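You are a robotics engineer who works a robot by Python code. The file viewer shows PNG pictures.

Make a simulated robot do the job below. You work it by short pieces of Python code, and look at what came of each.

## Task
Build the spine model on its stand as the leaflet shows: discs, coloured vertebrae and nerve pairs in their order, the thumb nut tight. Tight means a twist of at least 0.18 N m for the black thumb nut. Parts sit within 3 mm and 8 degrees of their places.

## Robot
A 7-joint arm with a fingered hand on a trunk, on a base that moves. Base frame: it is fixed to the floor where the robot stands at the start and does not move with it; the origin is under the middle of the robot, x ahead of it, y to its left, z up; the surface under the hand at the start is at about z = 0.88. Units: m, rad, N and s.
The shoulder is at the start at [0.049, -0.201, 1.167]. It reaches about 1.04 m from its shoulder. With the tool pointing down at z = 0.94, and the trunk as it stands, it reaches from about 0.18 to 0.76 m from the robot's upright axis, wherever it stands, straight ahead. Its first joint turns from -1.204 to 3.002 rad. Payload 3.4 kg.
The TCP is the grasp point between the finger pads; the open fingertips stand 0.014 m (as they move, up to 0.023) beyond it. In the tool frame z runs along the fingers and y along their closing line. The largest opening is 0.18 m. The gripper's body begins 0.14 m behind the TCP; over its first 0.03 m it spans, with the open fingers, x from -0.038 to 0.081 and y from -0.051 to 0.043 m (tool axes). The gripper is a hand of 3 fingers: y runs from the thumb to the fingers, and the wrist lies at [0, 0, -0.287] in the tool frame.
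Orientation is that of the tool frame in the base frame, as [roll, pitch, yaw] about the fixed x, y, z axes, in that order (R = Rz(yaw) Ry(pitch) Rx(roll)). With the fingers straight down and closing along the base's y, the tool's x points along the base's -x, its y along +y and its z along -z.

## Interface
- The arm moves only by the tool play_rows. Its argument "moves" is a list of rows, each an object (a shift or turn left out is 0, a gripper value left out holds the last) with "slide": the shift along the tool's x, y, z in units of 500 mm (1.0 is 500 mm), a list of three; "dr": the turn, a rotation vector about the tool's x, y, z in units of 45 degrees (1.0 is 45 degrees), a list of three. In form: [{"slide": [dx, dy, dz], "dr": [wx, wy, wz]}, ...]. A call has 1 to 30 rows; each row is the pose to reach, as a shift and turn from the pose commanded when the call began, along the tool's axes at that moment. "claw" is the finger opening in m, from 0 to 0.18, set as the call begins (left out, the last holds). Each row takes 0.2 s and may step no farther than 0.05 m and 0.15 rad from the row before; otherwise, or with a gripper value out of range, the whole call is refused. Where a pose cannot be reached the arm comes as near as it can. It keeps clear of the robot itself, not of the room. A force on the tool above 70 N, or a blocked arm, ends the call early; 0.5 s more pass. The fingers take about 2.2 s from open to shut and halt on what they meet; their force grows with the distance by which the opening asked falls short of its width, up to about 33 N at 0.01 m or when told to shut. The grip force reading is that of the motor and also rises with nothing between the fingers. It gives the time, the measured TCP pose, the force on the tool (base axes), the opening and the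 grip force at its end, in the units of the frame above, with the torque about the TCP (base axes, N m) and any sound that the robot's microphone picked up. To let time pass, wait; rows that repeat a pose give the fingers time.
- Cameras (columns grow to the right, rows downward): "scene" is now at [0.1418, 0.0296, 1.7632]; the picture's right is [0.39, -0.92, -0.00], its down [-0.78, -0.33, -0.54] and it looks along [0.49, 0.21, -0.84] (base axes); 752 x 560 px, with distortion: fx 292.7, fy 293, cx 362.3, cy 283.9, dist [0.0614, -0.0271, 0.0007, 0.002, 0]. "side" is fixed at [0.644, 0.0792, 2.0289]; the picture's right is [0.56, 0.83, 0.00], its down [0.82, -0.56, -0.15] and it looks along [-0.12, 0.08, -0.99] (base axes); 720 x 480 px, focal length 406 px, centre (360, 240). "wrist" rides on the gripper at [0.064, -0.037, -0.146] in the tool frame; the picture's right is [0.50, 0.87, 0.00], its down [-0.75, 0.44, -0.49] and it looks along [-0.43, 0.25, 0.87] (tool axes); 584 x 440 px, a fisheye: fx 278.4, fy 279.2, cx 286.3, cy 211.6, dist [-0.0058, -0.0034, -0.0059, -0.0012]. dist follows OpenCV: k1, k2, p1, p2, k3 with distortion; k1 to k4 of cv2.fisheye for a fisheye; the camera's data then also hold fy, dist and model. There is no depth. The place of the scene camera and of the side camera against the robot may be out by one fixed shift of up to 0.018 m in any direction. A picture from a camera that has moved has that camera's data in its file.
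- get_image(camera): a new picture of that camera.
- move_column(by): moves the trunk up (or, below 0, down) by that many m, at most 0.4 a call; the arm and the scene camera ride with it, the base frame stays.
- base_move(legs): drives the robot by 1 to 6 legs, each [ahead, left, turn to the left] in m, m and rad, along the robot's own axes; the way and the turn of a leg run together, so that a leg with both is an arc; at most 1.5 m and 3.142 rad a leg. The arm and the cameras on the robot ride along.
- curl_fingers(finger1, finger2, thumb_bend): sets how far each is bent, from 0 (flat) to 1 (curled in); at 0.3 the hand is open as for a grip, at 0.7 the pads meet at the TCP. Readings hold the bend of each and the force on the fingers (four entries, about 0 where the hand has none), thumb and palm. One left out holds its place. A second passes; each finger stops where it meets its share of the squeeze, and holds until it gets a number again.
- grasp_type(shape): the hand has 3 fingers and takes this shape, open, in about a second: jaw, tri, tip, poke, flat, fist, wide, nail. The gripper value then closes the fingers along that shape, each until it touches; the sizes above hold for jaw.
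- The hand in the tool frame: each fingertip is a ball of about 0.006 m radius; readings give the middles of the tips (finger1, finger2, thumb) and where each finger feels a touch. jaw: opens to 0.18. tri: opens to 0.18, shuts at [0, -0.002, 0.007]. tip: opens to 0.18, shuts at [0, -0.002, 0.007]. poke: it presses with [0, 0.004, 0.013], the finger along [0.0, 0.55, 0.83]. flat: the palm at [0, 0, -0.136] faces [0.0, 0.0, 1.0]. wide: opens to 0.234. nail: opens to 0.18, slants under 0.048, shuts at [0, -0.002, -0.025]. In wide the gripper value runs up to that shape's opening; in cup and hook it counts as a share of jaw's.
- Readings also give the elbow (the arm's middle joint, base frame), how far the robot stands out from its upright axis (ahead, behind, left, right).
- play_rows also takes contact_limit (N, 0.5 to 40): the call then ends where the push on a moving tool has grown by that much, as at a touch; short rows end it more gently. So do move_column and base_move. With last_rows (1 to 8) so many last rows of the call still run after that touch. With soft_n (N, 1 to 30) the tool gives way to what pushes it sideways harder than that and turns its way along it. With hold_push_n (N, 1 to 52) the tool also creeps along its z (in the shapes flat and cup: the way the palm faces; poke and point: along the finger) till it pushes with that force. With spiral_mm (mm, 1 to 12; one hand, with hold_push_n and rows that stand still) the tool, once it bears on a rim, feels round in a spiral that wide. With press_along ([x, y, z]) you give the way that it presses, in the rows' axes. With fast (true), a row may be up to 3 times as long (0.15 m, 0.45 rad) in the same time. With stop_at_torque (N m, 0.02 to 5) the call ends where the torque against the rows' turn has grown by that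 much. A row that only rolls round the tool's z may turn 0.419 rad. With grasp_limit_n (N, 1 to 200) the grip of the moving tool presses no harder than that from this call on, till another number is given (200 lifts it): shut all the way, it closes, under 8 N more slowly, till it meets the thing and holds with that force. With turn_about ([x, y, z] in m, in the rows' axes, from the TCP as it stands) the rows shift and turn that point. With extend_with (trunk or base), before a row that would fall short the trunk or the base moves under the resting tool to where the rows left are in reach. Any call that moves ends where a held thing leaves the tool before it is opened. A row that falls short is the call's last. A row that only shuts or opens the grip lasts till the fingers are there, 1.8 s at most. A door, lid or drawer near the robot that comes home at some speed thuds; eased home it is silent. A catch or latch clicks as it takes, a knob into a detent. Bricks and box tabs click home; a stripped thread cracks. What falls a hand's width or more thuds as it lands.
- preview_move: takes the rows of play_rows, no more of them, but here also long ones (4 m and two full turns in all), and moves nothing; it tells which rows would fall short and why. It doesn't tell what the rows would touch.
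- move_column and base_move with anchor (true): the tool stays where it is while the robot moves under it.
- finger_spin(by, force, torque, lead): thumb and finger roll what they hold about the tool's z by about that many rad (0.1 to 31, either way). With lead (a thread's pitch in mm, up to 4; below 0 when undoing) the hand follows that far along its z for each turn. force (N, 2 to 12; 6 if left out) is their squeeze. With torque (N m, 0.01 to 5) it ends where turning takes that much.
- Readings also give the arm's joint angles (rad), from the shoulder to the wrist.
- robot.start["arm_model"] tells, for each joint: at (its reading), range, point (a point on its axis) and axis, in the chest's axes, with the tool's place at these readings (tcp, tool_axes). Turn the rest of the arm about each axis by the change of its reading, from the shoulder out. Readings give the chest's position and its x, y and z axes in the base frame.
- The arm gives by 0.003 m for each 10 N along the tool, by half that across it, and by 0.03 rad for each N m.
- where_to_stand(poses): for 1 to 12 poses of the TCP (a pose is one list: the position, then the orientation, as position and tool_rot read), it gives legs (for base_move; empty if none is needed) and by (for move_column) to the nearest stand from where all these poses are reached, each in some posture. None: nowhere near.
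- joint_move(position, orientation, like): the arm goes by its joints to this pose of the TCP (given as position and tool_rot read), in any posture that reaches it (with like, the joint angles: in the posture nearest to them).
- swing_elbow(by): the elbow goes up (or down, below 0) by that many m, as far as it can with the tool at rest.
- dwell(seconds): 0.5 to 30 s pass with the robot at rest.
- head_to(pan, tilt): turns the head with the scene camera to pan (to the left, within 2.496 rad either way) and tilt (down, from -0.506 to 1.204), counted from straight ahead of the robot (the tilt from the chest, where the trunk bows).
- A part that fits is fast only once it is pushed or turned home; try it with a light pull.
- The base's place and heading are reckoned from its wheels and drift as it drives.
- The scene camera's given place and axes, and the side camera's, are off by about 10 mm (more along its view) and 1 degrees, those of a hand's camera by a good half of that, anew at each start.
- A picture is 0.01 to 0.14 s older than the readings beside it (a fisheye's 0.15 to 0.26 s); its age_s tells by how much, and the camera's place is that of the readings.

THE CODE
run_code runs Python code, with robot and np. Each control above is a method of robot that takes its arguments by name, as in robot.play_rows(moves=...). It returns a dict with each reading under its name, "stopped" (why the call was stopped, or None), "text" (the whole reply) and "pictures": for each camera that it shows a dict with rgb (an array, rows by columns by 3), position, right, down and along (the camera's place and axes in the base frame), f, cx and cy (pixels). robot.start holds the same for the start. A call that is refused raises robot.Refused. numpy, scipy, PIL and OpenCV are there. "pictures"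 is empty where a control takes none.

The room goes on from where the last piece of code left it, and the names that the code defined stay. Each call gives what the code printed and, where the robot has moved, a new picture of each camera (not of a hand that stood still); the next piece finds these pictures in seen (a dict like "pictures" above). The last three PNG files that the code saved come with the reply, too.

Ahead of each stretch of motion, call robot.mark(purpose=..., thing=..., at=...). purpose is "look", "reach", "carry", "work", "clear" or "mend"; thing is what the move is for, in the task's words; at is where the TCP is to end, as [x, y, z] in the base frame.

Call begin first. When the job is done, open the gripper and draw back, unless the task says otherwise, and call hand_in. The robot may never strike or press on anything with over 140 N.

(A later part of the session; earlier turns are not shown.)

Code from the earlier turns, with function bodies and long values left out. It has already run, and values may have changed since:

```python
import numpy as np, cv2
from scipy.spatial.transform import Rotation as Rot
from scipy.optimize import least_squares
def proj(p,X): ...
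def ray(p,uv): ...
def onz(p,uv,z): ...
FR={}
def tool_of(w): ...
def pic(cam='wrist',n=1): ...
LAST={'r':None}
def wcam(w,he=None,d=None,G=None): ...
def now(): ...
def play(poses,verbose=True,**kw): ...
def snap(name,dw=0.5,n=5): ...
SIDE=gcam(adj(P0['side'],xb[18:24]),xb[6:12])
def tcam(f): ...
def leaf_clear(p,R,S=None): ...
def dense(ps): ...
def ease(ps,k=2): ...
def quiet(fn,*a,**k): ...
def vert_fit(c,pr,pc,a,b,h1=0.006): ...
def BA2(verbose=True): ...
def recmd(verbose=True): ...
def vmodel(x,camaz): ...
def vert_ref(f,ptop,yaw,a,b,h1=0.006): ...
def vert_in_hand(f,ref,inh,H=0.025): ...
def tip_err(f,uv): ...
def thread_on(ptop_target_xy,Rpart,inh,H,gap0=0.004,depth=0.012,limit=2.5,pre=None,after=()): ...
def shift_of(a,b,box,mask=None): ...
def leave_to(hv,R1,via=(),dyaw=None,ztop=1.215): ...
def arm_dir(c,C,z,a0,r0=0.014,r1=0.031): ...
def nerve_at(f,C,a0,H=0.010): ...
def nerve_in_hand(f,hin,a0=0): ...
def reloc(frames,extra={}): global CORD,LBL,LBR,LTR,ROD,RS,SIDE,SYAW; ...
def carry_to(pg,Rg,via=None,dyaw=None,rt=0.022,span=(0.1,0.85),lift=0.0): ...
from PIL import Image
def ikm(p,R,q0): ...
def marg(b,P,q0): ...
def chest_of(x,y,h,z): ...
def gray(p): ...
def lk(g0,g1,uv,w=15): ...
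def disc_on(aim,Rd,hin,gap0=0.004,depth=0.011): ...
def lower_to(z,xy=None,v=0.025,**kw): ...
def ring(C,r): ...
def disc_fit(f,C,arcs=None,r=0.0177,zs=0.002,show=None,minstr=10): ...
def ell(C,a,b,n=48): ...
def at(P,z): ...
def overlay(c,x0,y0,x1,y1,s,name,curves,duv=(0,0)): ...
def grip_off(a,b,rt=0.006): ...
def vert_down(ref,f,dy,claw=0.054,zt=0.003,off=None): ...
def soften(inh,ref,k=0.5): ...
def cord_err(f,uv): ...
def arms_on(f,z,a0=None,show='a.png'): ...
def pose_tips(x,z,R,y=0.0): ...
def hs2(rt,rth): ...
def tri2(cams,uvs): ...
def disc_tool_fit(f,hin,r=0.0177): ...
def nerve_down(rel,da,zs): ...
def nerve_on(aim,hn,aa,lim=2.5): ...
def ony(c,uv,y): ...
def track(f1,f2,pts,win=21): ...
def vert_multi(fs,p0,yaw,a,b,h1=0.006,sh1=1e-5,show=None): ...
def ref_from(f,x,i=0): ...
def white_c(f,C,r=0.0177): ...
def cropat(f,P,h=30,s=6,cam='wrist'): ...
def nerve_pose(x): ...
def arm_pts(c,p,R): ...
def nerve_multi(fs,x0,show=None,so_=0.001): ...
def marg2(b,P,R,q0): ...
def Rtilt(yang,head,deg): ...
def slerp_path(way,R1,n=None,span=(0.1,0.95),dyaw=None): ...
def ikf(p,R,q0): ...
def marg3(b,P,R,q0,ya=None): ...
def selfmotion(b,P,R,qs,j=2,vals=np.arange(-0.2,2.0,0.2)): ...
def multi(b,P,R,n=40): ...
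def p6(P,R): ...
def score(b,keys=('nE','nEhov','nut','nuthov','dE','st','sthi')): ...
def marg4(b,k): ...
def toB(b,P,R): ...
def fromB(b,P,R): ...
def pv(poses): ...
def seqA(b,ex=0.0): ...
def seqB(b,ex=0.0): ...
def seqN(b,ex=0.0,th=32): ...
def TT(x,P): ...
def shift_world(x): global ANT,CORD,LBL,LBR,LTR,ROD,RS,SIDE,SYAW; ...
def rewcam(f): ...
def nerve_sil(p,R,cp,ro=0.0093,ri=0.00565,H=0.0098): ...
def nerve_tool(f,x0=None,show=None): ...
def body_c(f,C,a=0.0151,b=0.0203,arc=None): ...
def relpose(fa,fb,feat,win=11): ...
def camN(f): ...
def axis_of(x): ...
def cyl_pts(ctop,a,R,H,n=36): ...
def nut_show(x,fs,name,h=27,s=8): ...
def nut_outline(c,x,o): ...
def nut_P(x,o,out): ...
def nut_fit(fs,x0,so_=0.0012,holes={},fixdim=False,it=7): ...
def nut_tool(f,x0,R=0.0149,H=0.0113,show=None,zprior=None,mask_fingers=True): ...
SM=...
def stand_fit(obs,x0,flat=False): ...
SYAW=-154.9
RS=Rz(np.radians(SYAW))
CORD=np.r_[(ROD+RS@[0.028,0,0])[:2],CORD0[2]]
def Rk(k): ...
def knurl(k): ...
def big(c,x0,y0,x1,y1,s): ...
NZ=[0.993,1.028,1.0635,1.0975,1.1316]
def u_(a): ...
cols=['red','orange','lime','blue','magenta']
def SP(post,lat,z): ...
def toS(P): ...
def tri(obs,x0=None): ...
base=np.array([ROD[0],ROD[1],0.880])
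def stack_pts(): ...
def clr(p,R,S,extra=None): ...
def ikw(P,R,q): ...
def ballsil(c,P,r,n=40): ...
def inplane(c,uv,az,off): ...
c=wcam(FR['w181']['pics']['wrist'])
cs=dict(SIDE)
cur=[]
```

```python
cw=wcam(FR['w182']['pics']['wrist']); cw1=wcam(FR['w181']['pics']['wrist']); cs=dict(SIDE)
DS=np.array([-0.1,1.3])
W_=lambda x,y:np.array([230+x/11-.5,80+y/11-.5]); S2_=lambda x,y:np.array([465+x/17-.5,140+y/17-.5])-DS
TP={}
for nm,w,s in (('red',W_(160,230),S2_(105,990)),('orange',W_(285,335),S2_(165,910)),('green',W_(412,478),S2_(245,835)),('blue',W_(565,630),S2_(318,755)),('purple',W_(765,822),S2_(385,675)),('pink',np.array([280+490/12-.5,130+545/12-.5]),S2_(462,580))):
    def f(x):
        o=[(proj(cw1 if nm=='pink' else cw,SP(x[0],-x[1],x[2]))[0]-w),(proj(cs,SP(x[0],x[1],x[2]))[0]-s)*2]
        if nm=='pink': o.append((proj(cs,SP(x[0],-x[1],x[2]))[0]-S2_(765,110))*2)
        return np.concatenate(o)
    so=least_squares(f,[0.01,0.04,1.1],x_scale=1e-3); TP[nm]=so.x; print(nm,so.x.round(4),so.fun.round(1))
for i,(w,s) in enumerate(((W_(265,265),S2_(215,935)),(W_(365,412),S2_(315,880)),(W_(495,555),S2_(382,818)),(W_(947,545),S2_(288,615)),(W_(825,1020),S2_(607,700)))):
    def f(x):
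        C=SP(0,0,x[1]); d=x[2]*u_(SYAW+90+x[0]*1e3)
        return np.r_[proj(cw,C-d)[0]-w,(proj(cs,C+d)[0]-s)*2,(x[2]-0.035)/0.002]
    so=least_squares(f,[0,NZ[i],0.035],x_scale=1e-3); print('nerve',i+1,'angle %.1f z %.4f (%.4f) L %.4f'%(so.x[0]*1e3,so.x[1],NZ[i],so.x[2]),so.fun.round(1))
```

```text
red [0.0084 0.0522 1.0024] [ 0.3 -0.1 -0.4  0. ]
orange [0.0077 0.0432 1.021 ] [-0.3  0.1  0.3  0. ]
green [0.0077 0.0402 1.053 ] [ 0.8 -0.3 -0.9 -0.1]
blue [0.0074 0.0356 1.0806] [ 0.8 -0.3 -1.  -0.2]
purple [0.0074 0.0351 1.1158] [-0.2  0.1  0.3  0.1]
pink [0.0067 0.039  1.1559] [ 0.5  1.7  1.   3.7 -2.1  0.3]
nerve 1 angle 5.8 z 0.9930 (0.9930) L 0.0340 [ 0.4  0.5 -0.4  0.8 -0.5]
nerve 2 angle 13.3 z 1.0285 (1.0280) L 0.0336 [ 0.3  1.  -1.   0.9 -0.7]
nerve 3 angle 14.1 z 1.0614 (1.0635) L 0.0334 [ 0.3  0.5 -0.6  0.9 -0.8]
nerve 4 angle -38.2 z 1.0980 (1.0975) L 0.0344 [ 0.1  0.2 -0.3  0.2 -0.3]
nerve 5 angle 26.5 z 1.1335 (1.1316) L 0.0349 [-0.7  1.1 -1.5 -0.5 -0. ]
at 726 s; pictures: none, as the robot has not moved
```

```python
TPL=[0.0425,0.0415,0.0405,0.0395,0.0385,0.038]
def stack_pts():
    S=[]
    for i,z in enumerate(NZ+[1.1664]):
        for s in (-1,1):
            for t in np.linspace(0,1,10): S.append([*SP(0.003+0.0045*t,s*(0.012+(TPL[i]-0.0145)*t),z-0.0105),0.004-0.001*t])
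            for dz in (-0.004,-0.011,-0.018): S.append([*SP(0.013,s*0.011,z+dz),0.0055])
        for t in np.linspace(0,1,8):
            for dz in (-0.009,-0.016): S.append([*SP(0.012+0.030*t,0,z+dz-0.006*t),0.004])
        S.append([*SP(0,0,z-0.011),0.0135])
    for z in np.arange(0.96,1.152,0.008):
        k=(1.16-z)/0.2
        for l in (-1,1): S.append([*SP(-0.028,l*(0.006+0.002*k),z),0.0165+0.002*k])
    for a in range(0,360,30):
        S.append([*(SP(-0.028,0,1.1635)+0.016*u_(a)),0.004]); S.append([*(SP(-0.028,0,1.181)+0.0115*u_(a)),0.004])
    S.append([*SP(-0.028,0,1.185),0.003]); S.append([*SP(0,0,1.162),0.005])
    for l in np.linspace(-0.045,0.045,10): S.append([*SP(-0.028,l,0.94),0.014])
    return np.array(S)
STK=stack_pts()
NA=[5.8,13.3,14.1,-38.2,28.0]
def nerve_pts(skip=None,A=None):
    A=NA if A is None else A
    return np.array([[*(SP(0,0,NZ[i])+t*u_(SYAW+90+A[i])),0.0025] for i in range(5) if i!=skip for t in np.linspace(-0.033,0.033,23)])
def finger(az,kn,dip,tip):
    e=u_(az); w=u_(az+90); P=[e*a+[0,0,b] for a,b in ((0.033,-0.137),kn,dip,tip)]; S=[];Pd=[]
    for t in np.linspace(0,1,7): S.append([*(P[0]*(1-t)+P[1]*t),0.011])
    for t in np.linspace(0,1,7): S.append([*(P[1]*(1-t)+P[2]*t),0.008])
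    for s in (-1,1): S.append([*(P[2]+s*0.004*w),0.0075])
    d=P[3]-P[2]; d/=np.linalg.norm(d)
    for t in np.linspace(0,0.036,13): Pd.append([*(P[3]-t*d),0.0065])
    for s in (-1,1):
        Pd.append([*(P[3]+0.0015*d+s*0.004*w),0.0045])
        for t in np.linspace(0.002,0.017,6): Pd.append([*(P[3]-t*d+s*0.0065*w),0.0045])
    return np.array(S),np.array(Pd)
BODY=np.array([[0,0,z,0.046] for z in np.arange(-0.17,-0.23,-0.01)]+[[0,0,z,0.068] for z in (-0.27,-0.29,-0.31)]+[[0.066,-0.038,-0.158,0.024]])
tuck=((0.077,-0.078),(0.050,-0.033),(0.014,-0.040)); opn=((0.0755,-0.0784),(0.087,-0.0295),(0.096,0.008)); pk=((0.038,-0.065),(0.019,-0.0236),(-0.002,0.008))
def hand(cfg,work):
    rest=[BODY]
    for az,g in zip((30,150,270),cfg):
        S,Pd=finger(az,*g); rest.append(S)
        if az==work: pad=Pd
        else: rest.append(Pd)
    return np.vstack(rest),pad
HP=hand((tuck,tuck,pk),270)
def Rside(side,azp,tau,roll):
    """side -1 far, +1 near; azp: degrees from lateral toward posterior; roll 0 = thumb on the outer side"""
    hd=SYAW+side*(90-azp); return Rtilt(hd-180+roll,hd,tau)
def score(H,R,tips,skip):
    rest,pad=H; ex=nerve_pts(skip); a=[clr(t-R@pad[0,:3],R,rest,nerve_pts()) for t in tips]; b=[clr(t-R@pad[0,:3],R,pad,ex) for t in tips]
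    return min(a,key=lambda o:o[0]),min(b,key=lambda o:o[0])
jobs={'n5':(-1,4,[SP(0.031,-0.030,NZ[4]+0.003),SP(0.021,-0.034,NZ[4]+0.003),SP(0.012,-0.035,NZ[4]+0.003)]),
      'n4':(1,3,[SP(0.036,0.026,NZ[3]+0.003),SP(0.023,0.033,NZ[3]+0.003),SP(0.012,0.035,NZ[3]+0.003)]),
      'n3a':(1,2,[SP(-0.022,0.036,NZ[2]),SP(-0.012,0.036,NZ[2])]),
      'n3f':(-1,2,[SP(0.023,-0.034,NZ[2]+0.003),SP(0.012,-0.035,NZ[2]+0.003)])}
for nm,(side,i,tips) in jobs.items():
    print(nm)
    for tau in (30,40,45,50,55):
        print('  tau',tau,[(azp,)+tuple(round(o[0]*1e3,1) for o in score(HP,Rside(side,azp,tau,0),tips,i)) for azp in (-15,0,10,20,30,45,60)])
```

```text
n5
  tau 30 [(-15, -0.7, 4.8), (0, 9.8, 4.8), (10, 16.4, 4.8), (20, 18.2, 4.8), (30, 20.4, 4.8), (45, 17.9, 4.8), (60, 15.7, 4.8)]
  tau 40 [(-15, 7.5, 4.8), (0, 15.9, 4.8), (10, 18.1, 4.8), (20, 20.6, 4.8), (30, 23.5, 4.8), (45, 19.5, 4.8), (60, 15.7, 4.8)]
  tau 45 [(-15, 10.7, 4.8), (0, 16.5, 4.8), (10, 19.1, 4.8), (20, 22.1, 4.8), (30, 25.3, 4.8), (45, 20.5, 4.8), (60, 15.4, 4.8)]
  tau 50 [(-15, 13.7, 4.8), (0, 17.5, 4.8), (10, 20.4, 4.8), (20, 23.6, 4.8), (30, 27.0, 4.8), (45, 21.7, 4.8), (60, 15.1, 4.8)]
  tau 55 [(-15, 14.4, 4.7), (0, 18.5, 4.8), (10, 21.8, 4.8), (20, 25.2, 4.8), (30, 28.8, 4.8), (45, 23.0, 4.8), (60, 15.1, 4.8)]
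n4
  tau 30 [(-15, -7.5, 4.8), (0, 0.3, 4.8), (10, 0.7, 4.8), (20, 2.7, 4.8), (30, 1.8, 4.8), (45, -6.2, 4.8), (60, -9.3, 4.8)]
  tau 40 [(-15, 0.3, 4.8), (0, 3.1, 4.8), (10, 3.1, 4.8), (20, 4.4, 4.8), (30, 7.8, 4.8), (45, -0.5, 4.8), (60, -8.9, 4.8)]
  tau 45 [(-15, 2.2, 4.8), (0, 4.3, 4.8), (10, 4.6, 4.8), (20, 7.1, 4.8), (30, 11.1, 4.8), (45, 3.4, 4.8), (60, -7.1, 4.8)]
  tau 50 [(-15, 1.1, 4.8), (0, 5.8, 4.8), (10, 7.1, 4.8), (20, 10.4, 4.8), (30, 14.7, 4.8), (45, 7.2, 4.8), (60, -3.9, 4.8)]
  tau 55 [(-15, 1.0, 4.6), (0, 8.1, 4.8), (10, 10.3, 4.8), (20, 14.0, 4.8), (30, 18.5, 4.8), (45, 11.0, 4.8), (60, -0.7, 4.8)]
n3a
  tau 30 [(-15, 4.0, 4.9), (0, 4.2, 5.7), (10, 2.8, 5.7), (20, -3.8, 5.7), (30, -10.3, 5.4), (45, -10.6, 4.5), (60, -15.7, 3.9)]
  tau 40 [(-15, 10.4, 4.8), (0, 5.6, 5.7), (10, 4.8, 5.7), (20, 2.0, 5.7), (30, -2.5, 5.3), (45, -10.7, 4.4), (60, -10.9, 3.8)]
  tau 45 [(-15, 13.6, 4.8), (0, 8.0, 5.7), (10, 6.1, 5.7), (20, 3.1, 5.7), (30, -0.1, 5.3), (45, -8.8, 4.4), (60, -10.5, 3.8)]
  tau 50 [(-15, 17.2, 4.7), (0, 11.1, 5.7), (10, 8.4, 5.7), (20, 4.8, 5.7), (30, 0.3, 5.2), (45, -4.8, 4.4), (60, -8.5, 3.8)]
  tau 55 [(-15, 21.1, 4.7), (0, 14.6, 5.7), (10, 11.4, 5.7), (20, 7.0, 5.7), (30, 1.1, 5.2), (45, -2.9, 4.4), (60, -7.6, 3.6)]
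n3f
  tau 30 [(-15, -8.6, 4.8), (0, 1.9, 4.8), (10, 4.2, 4.8), (20, 6.4, 4.8), (30, 1.6, 4.8), (45, -6.5, 4.8), (60, -8.8, 4.8)]
  tau 40 [(-15, -0.6, 4.8), (0, 9.1, 4.8), (10, 11.2, 4.8), (20, 13.5, 4.8), (30, 10.1, 4.8), (45, -0.7, 4.8), (60, -8.5, 4.8)]
  tau 45 [(-15, 3.5, 4.8), (0, 12.9, 4.8), (10, 15.1, 4.8), (20, 17.5, 4.8), (30, 14.3, 4.8), (45, 3.3, 4.8), (60, -6.8, 4.8)]
  tau 50 [(-15, 7.2, 4.8), (0, 16.8, 4.8), (10, 19.1, 4.8), (20, 21.5, 4.8), (30, 18.5, 4.8), (45, 7.4, 4.8), (60, -3.6, 4.8)]
  tau 55 [(-15, 9.9, 4.6), (0, 20.1, 4.8), (10, 22.9, 4.8), (20, 24.8, 4.8), (30, 22.4, 4.8), (45, 11.0, 4.8), (60, -0.6, 4.8)]
at 726 s; pictures: none, as the robot has not moved
```

```python
pk=((0.038,-0.065),(0.005,-0.0275),(-0.002,0.008))
HP=hand((opn,tuck,pk),270)
h=0.002
jobs={'n5':(-1,4,[SP(0.031,-0.030,NZ[4]+h),SP(0.021,-0.034,NZ[4]+h),SP(0.012,-0.035,NZ[4]+h)]),
      'n4':(1,3,[SP(0.036,0.026,NZ[3]+h),SP(0.023,0.033,NZ[3]+h),SP(0.012,0.035,NZ[3]+h)]),
      'n3f':(-1,2,[SP(0.023,-0.034,NZ[2]+h),SP(0.012,-0.035,NZ[2]+h)]),
      'n1f':(-1,0,[SP(0.020,-0.034,NZ[0]+h),SP(0.012,-0.035,NZ[0]+h)])}
for nm,(side,i,tips) in jobs.items():
    print(nm)
    for tau in (45,50,55,60):
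        print('  tau',tau,[(azp,)+tuple(round(o[0]*1e3,1) for o in score(HP,Rside(side,azp,tau,0),tips,i)) for azp in (10,20,30,40,50)])
q=np.array(LAST['r']['joint angles'])
for nm,P,R in [('n5',SP(0.02,-0.03,1.136),Rside(-1,25,52,0)),('n1',SP(0.02,-0.03,0.995),Rside(-1,25,52,0)),('b1',SP(0.1,-0.06,1.05),Rside(-1,60,50,0)),('back',SP(0.12,0,1.10),Rside(-1,90,48,0)),('b2',SP(0.1,0.06,1.10),Rside(1,60,50,0)),('n4',SP(0.02,0.03,1.10),Rside(1,30,52,0))]:
    q,e,m=ikw(P,R,q); print(nm,q.round(2),round(e,4),m.min().round(2),'leaf',leaf_clear(P,R,np.vstack(HP))[0])
```

```text
n5
  tau 45 [(10, 5.5, 3.8), (20, 13.9, 3.8), (30, 21.2, 3.8), (40, 21.8, 3.8), (50, 17.5, 3.8)]
  tau 50 [(10, 6.5, 3.8), (20, 16.2, 3.8), (30, 23.1, 3.8), (40, 23.7, 3.8), (50, 18.4, 3.8)]
  tau 55 [(10, 8.3, 3.8), (20, 18.8, 3.8), (30, 25.0, 3.8), (40, 25.2, 3.8), (50, 19.4, 3.8)]
  tau 60 [(10, 10.6, 3.8), (20, 21.2, 3.8), (30, 26.8, 3.8), (40, 26.9, 3.8), (50, 20.5, 3.8)]
n4
  tau 45 [(10, 5.1, 3.9), (20, 7.6, 3.9), (30, 11.5, 3.9), (40, 16.1, 3.9), (50, 17.1, 3.9)]
  tau 50 [(10, 7.7, 3.9), (20, 10.8, 3.9), (30, 15.1, 3.9), (40, 18.1, 3.9), (50, 16.6, 3.9)]
  tau 55 [(10, 10.8, 3.9), (20, 14.4, 3.9), (30, 18.9, 3.9), (40, 19.7, 3.9), (50, 16.9, 3.9)]
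  tau 60 [(10, 14.4, 3.9), (20, 18.3, 3.9), (30, 22.8, 3.9), (40, 21.9, 3.9), (50, 17.9, 3.9)]
n3f
  tau 45 [(10, 11.8, 3.9), (20, 19.1, 3.9), (30, 14.4, 3.9), (40, 7.1, 3.9), (50, -0.1, 3.9)]
  tau 50 [(10, 12.7, 3.9), (20, 21.0, 3.9), (30, 18.4, 3.9), (40, 11.0, 3.9), (50, 3.4, 3.9)]
  tau 55 [(10, 13.7, 3.9), (20, 22.4, 3.9), (30, 22.3, 3.9), (40, 14.8, 3.9), (50, 7.1, 3.9)]
  tau 60 [(10, 14.6, 3.9), (20, 23.8, 3.9), (30, 25.5, 3.9), (40, 18.6, 3.9), (50, 10.8, 3.9)]
n1f
  tau 45 [(10, 13.4, 4.0), (20, 17.5, 4.0), (30, 14.2, 4.0), (40, 6.8, 4.0), (50, -0.5, 4.0)]
  tau 50 [(10, 14.4, 4.0), (20, 19.4, 4.0), (30, 18.3, 4.0), (40, 10.8, 4.0), (50, 3.2, 4.0)]
  tau 55 [(10, 15.3, 4.0), (20, 21.4, 4.0), (30, 22.3, 4.0), (40, 14.8, 4.0), (50, 7.1, 4.0)]
  tau 60 [(10, 16.2, 4.0), (20, 23.3, 4.0), (30, 24.3, 4.0), (40, 18.8, 4.0), (50, 11.0, 4.0)]
n5 [ 0.81  0.03  0.71  1.33 -1.34 -1.53  1.03] 0.0 0.44 leaf 0.2693
n1 [ 0.61  0.07  0.65  1.16 -1.19 -1.46  1.32] 0.0 0.47 leaf 0.2226
b1 [ 0.15  0.05  0.39  1.99 -0.69 -1.55  0.75] 0.0 0.45 leaf 0.302
back [ 0.42 -0.07  0.97  2.32 -0.19 -1.65 -0.36] 0.0 0.2 leaf 0.2957
b2 [ 1.58  0.44  1.77  1.9  -0.74 -1.78 -2.04] 0.0 0.22 leaf 0.2449
n4 [ 1.91  0.79  2.    1.21 -1.31 -1.57 -2.24] 0.0 0.43 leaf 0.1905
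at 726 s; pictures: none, as the robot has not moved
```

```python
TIP=np.array([0,0.002,0.008]); RF=Rside(-1,28,52,0)
def tp(T,R): return (np.array(T)-R@TIP,R)
def clr_all(ps,skip=None):
    S=np.vstack(HP); return min((clr(p,R,S,nerve_pts(skip)) for p,R in dense(ps)),key=lambda o:o[0])
goal=tp(SP(0.038,-0.046,NZ[4]+0.002),RF)
p0,R0=now(); sl=Rot.from_matrix(RF@R0.T).as_rotvec(); N=7; ps=[]
mid=SP(0.05,-0.075,1.150)
for s in np.linspace(0,1,N+1)[1:]:
    e=s*s*(3-2*s)*0.6+s*0.4
    ps.append(((1-e)**2*p0+2*e*(1-e)*mid+e*e*goal[0],Rot.from_rotvec(sl*e).as_matrix()@R0))
print(np.linalg.norm(sl),pv(ps),clr_all(ps))
assert clr_all(ps)[0]>0.008
robot.mark(purpose='mend',thing='top nerve pair, turned while the nut was spun',at=list(np.round(goal[0],4)))
r=robot.curl_fingers(finger1=0.3); LAST['r']=r; print(r['fingertips'],r['bend'],r['shape'])
assert np.linalg.norm(np.array(r['fingertips'][2])-TIP)<0.004
r=play(ps)
c=snap('w183',0,8); FR['w183']['pics']['side']=pic('side',8); print(r['fingertips'])
```

```text
0.4088698341108115 every row is in reach (0.0184, array([0.004, 0.002, 0.009]), array([ 0.015, -0.029,  1.132]))
[[0.0081, 0.0046, -0.0345], [-0.0148, 0.008, -0.0465], [0.0002, 0.0002, 0.0082]] [0.75, 0.74, 0.7] fingers
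t 729.6 stop: None | p [0.5117 0.5258 1.1377] yang -36.7 z [ 0.6305 -0.4747 -0.6141] F [-0.4, -0.3, 0.5] M [-0.01, 0.0, -0.03] gap 0.0172 ff 0.0 [0.0, 0.1, 0.1, 0.0, 0.1, 0.1] q [0.792, -0.068, 0.735, 1.454, -1.384, -1.497, 0.956]
w183 cam-cmd [-0.017  -2.0398  0.8838] [-5.1935  2.5933 -2.1728] read-cmd [-0.6933 -0.1834  0.7507] []
[[0.0209, 0.0115, -0.013], [-0.0148, 0.008, -0.0465], [0.0002, 0.0002, 0.0082]]
at 730 s; pictures: scene, wrist, side
```

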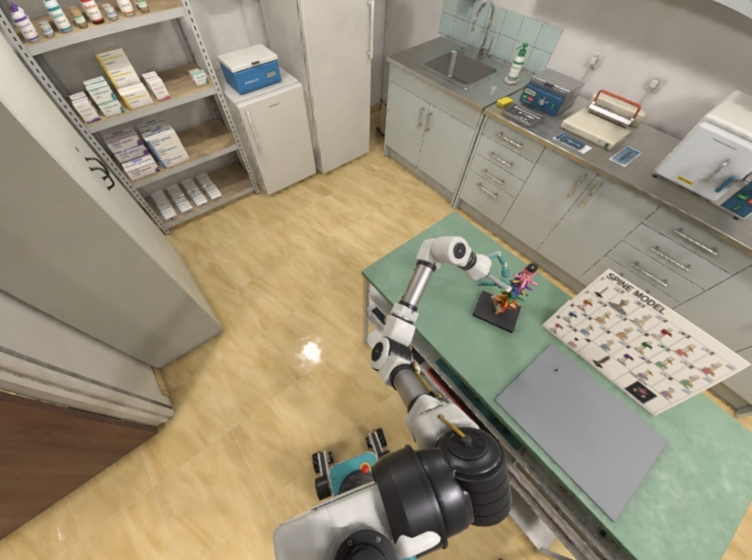

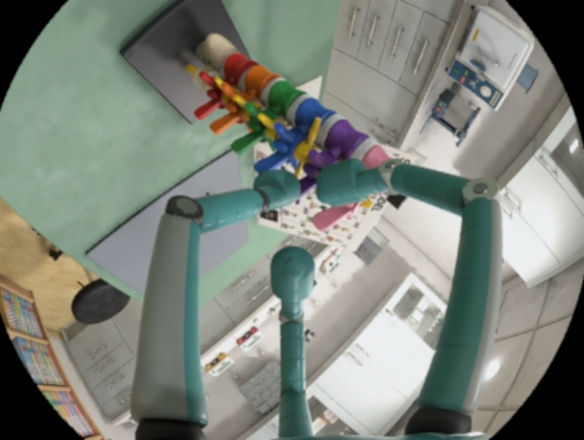

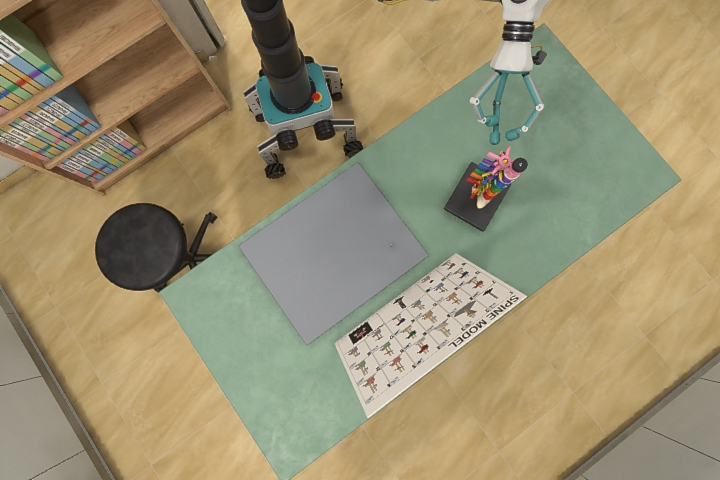

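```python
c=pic('wrist',4); Image.fromarray(big(c,200,60,440,260,6)).save('a.png')
Image.fromarray(big(pic('side',4),465,90,555,200,10)).save('b.png')
t=robot.preview_move(moves=[{'slide':[0,0,0],'dr':[0,0,0]}]); print(t['text']); print(LAST['r']['text'])
```

```text
every row is in reach
fingertips at the last pose, as now bent (base frame): [[0.523, 0.544, 1.154], [0.479, 0.534, 1.172], [0.518, 0.522, 1.132]]
time_s: 729.6
position: [0.5117, 0.5258, 1.1377]
tool_rot: [2.232, 0.002, 0.927]
ft_force: [-0.4, -0.3, 0.5]
wrist_torque: [-0.01, 0.0, -0.03]
finger_gap: 0.0172
finger_force: 0.0
shape: fingers
bend: [0.65, 0.74, 0.7]
finger forces: [0.0, 0.1, 0.1, 0.0, 0.1, 0.1]
fingertips: [[0.0209, 0.0115, -0.013], [-0.0148, 0.008, -0.0465], [0.0002, 0.0002, 0.0082]]
joint angles: [0.792, -0.068, 0.735, 1.454, -1.384, -1.497, 0.956]
elbow: [0.0303, 0.5456, 1.1548]
joints allow a turn about the tool's z of: [1.92, -4.189]
trunk travel left (down, up): [-0.511, 0.031]
robot x, y, heading: [-0.2506, 0.309, 1.266]
stands out: [0.618, 0.287, 0.266, 0.683]
chest position: [-0.2444, 0.3102, 1.4059]
chest axes: [[0.3016, 0.9534, -0.0037], [-0.9534, 0.3016, 0.0039], [0.0049, 0.0023, 1.0]]
head pan, tilt: [-0.3, 1.0]
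at 730 s; pictures: scene, wrist, side, a.png, b.png
```

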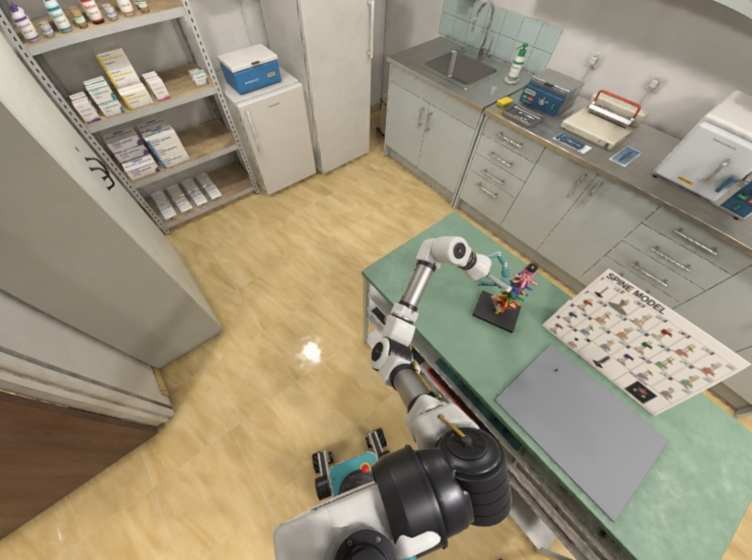

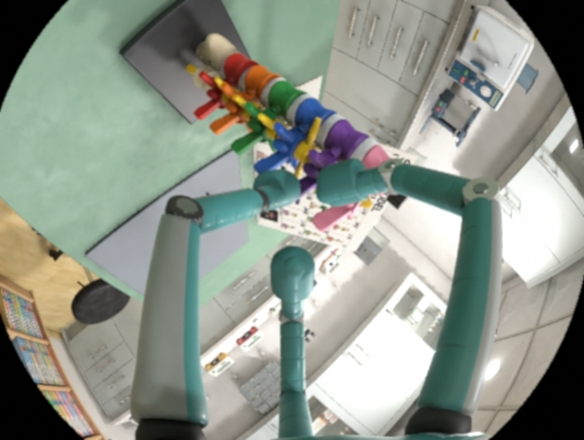

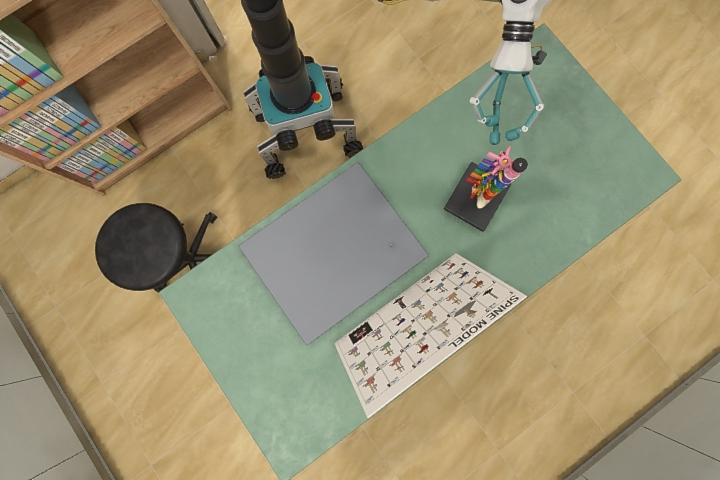

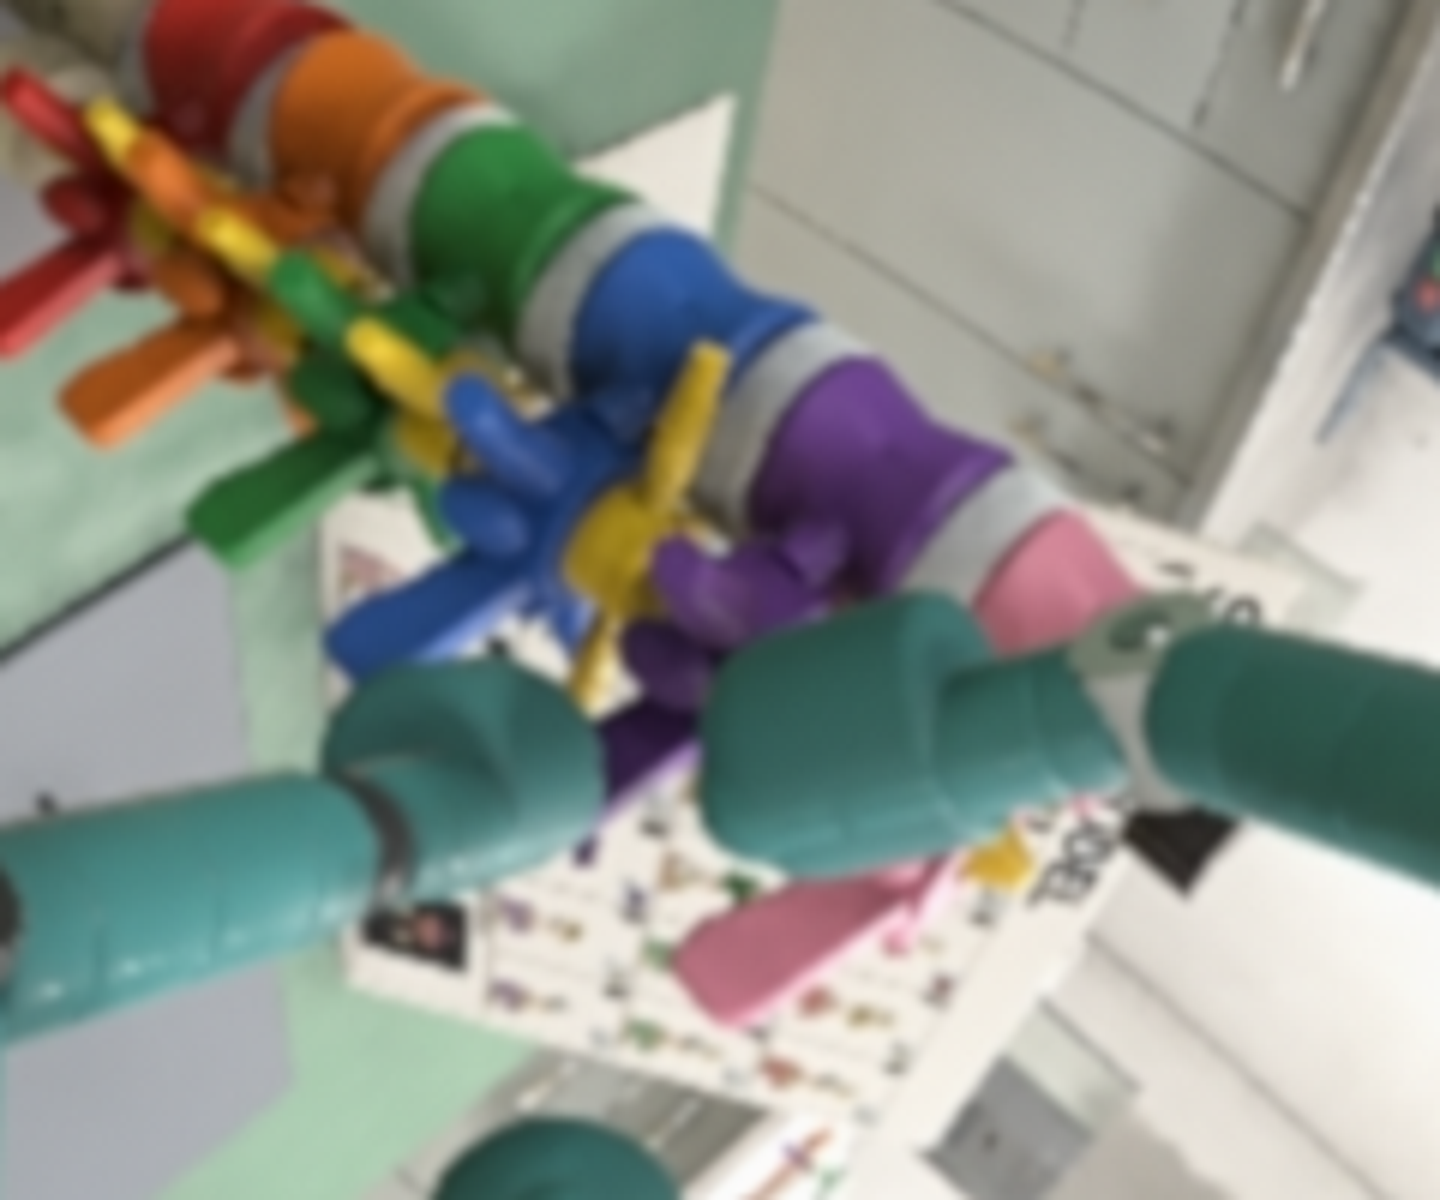

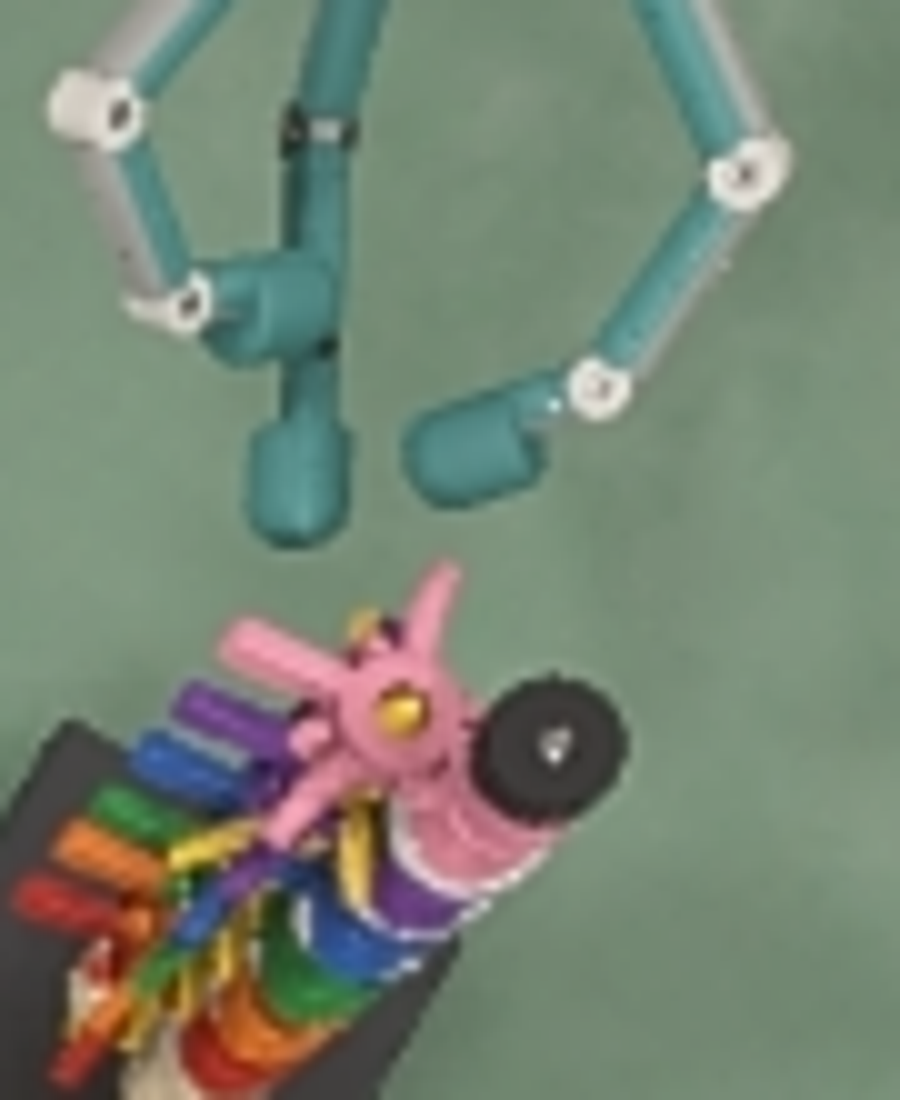

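```python
print(inplane(tcam('w183'),(200+1140/6,60+635/6),30,.008),inplane(tcam('w183'),(481,188),30,.009))
def fcfg(kn,a2,a3):
    kn=np.array(kn); d=kn+0.050*np.array([np.sin(np.radians(a2)),np.cos(np.radians(a2))]); t=d+0.038*np.array([np.sin(np.radians(a3)),np.cos(np.radians(a3))]); return (kn,d,t)
p0,R0=now(); pm,Rm=tool_of(FR['w183']['pics']['wrist'])
for back in (0,0.008,0.015):
  for nm,e2 in (('linear',1),('distal first',2)):
    o=[]
    for s in np.linspace(0,1,11):
        g=fcfg((0.077,-0.078),-24+37*s**e2,-62+75*s); S=np.vstack(finger(30,*g)); o.append(clr(pm-back*R0[:,2],Rm,S,nerve_pts())[0]*1e3)
    print(back,nm,np.round(o,1))
print(fcfg((0.077,-0.078),-24,-62))
```

```text
[ 56.5 -33. ] [ 76.1 -79.3]
0 linear [24.4 18.  12.7  9.7 11.  15.8 22.5 25.6 27.4 30.5 35. ]
0 distal first [24.4 19.8 15.2 10.8  8.6 10.3 15.8 23.7 25.8 29.3 35. ]
0.008 linear [31.4 25.  19.3 15.7 15.4 18.5 24.1 31.1 32.9 36.4 40.6]
0.008 distal first [31.4 26.8 21.7 17.2 14.2 14.3 18.2 25.1 31.5 34.9 40.6]
0.015 linear [37.5 31.3 25.6 21.7 20.6 22.5 27.1 33.4 38.3 41.5 46. ]
0.015 distal first [37.5 32.9 28.  23.4 20.1 19.4 22.  27.8 35.9 40.1 46. ]
(array([ 0.077, -0.078]), array([ 0.0567, -0.0323]), array([ 0.0231, -0.0145]))
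at 730 s; pictures: none, as the robot has not moved
```

```python
r=robot.curl_fingers(finger1=0.3); LAST['r']=r; print(r['time_s'],r['fingertips'],r['bend'],r['finger forces'],r['ft_force'])
c=snap('w184',0,8); FR['w184']['pics']['side']=pic('side',8)
Image.fromarray(big(c,200,60,440,260,6)).save('a.png')
```

```text
731.0 [[0.0344, 0.0199, -0.0023], [-0.0148, 0.008, -0.0465], [0.0002, 0.0002, 0.0082]] [0.56, 0.74, 0.7] [0.0, 0.1, 0.0, 0.1, 0.0, 0.0] [-0.4, 0.6, 0.4]
w184 cam-cmd [-0.1542 -2.1593  0.5648] [-4.8167  3.5478 -2.7603] read-cmd [-0.7933 -0.2834  0.5507] ['mean force: [0.21, 0.13, 0.03]']
at 731 s; pictures: scene, wrist, side, a.png
```

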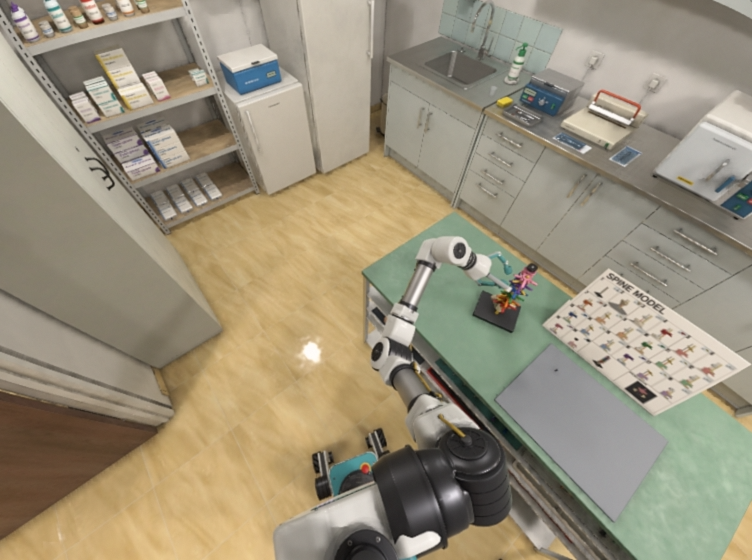

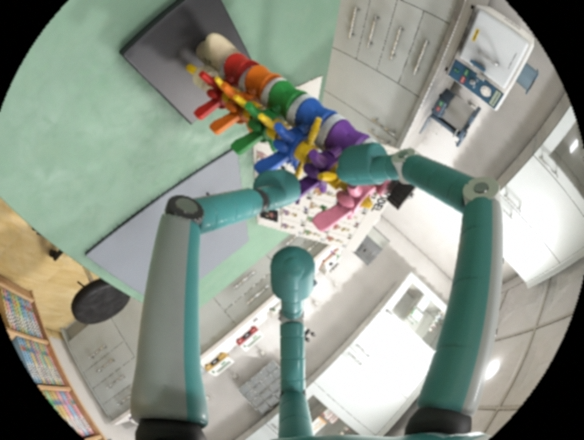

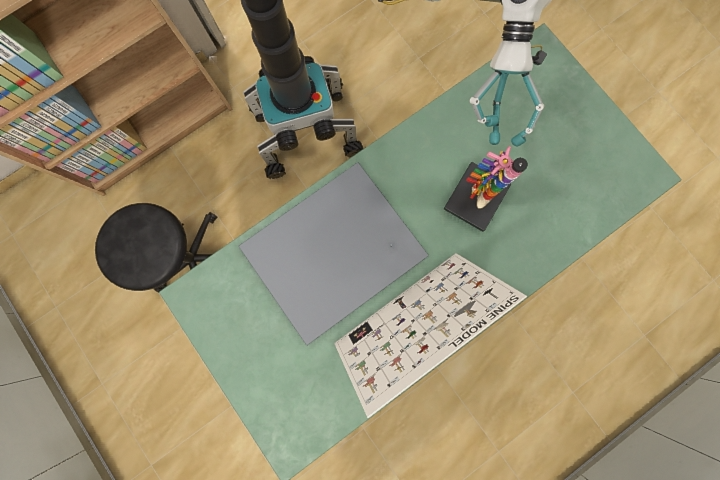

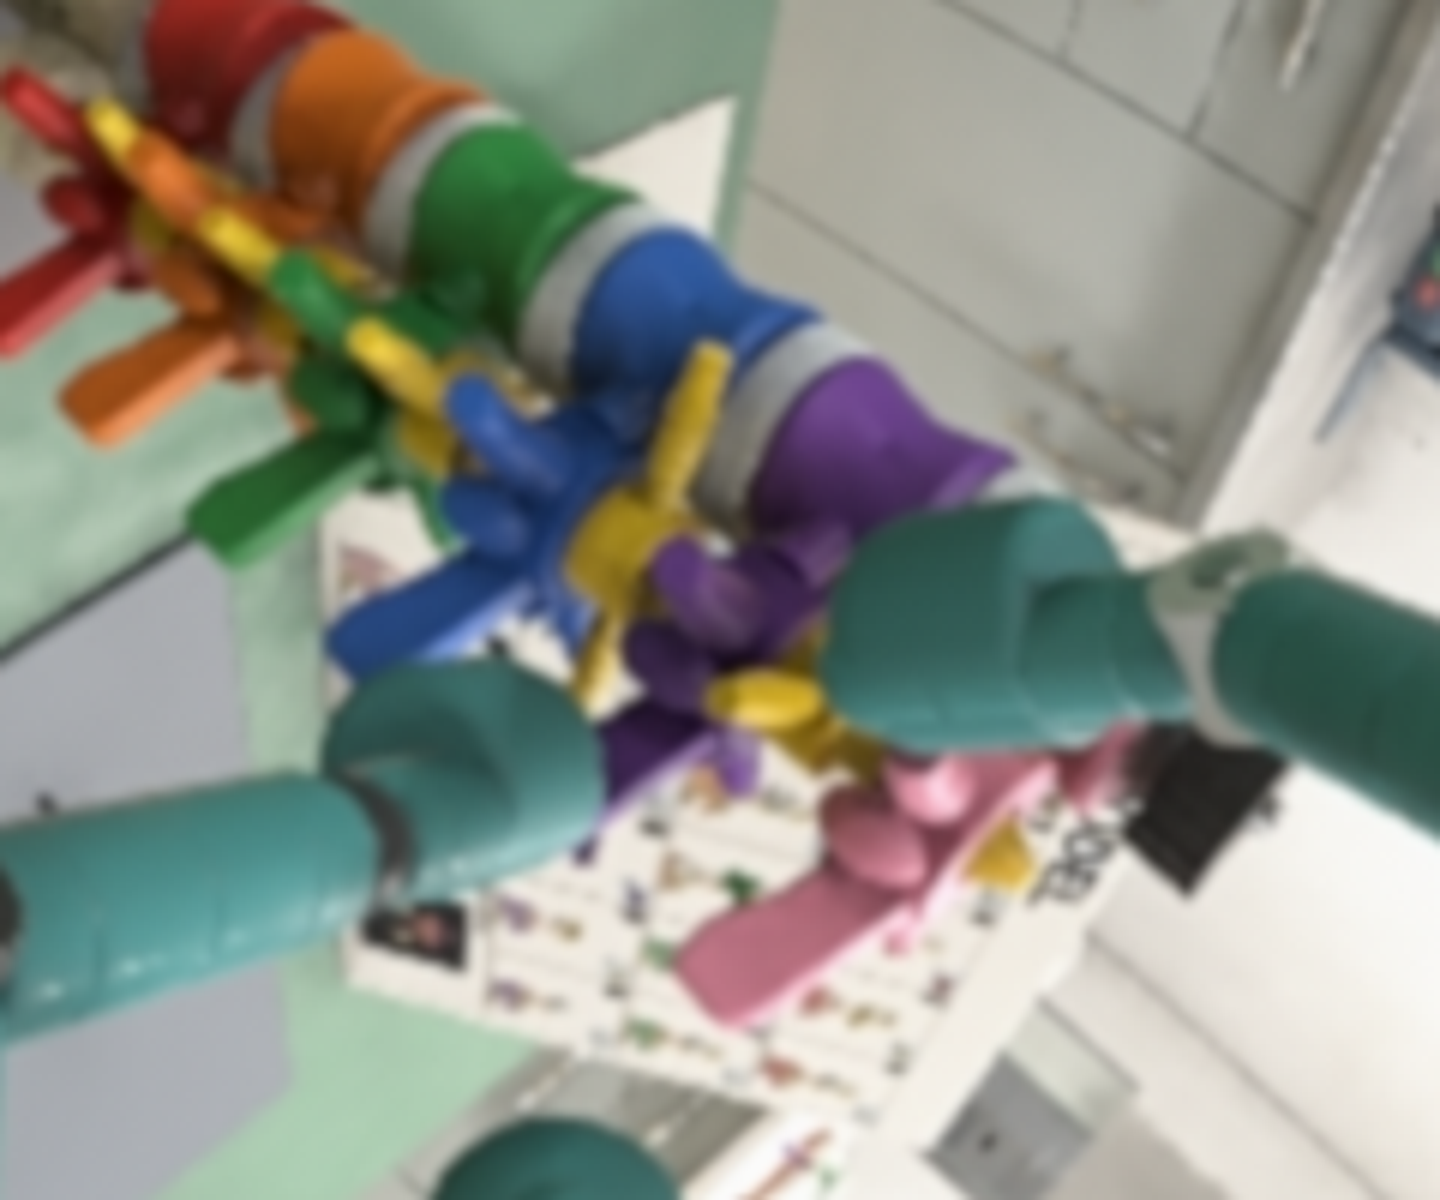

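```python
r=robot.dwell(seconds=4.0); LAST['r']=r; print(r['time_s'],r['fingertips'],r['bend'],r['finger forces'],r['ft_force'])
c=snap('w185',0,8); FR['w185']['pics']['side']=pic('side',8)
Image.fromarray(big(c,200,60,440,260,6)).save('a.png')
```

```text
735.0 [[0.0798, 0.0461, 0.0082], [-0.0148, 0.008, -0.0465], [0.0002, 0.0002, 0.0082]] [0.32, 0.74, 0.7] [0.0, 0.0, 0.0, 0.1, 0.0, 0.0] [0.6, -0.8, -0.1]
w185 cam-cmd [-0.1559 -2.1609  0.5664] [-4.8431  3.5751 -2.7602] read-cmd [-0.7933 -0.2834  0.4507] ['mean force: [-0.16, -0.02, 0.07]']
at 735 s; pictures: scene, wrist, side, a.png
```

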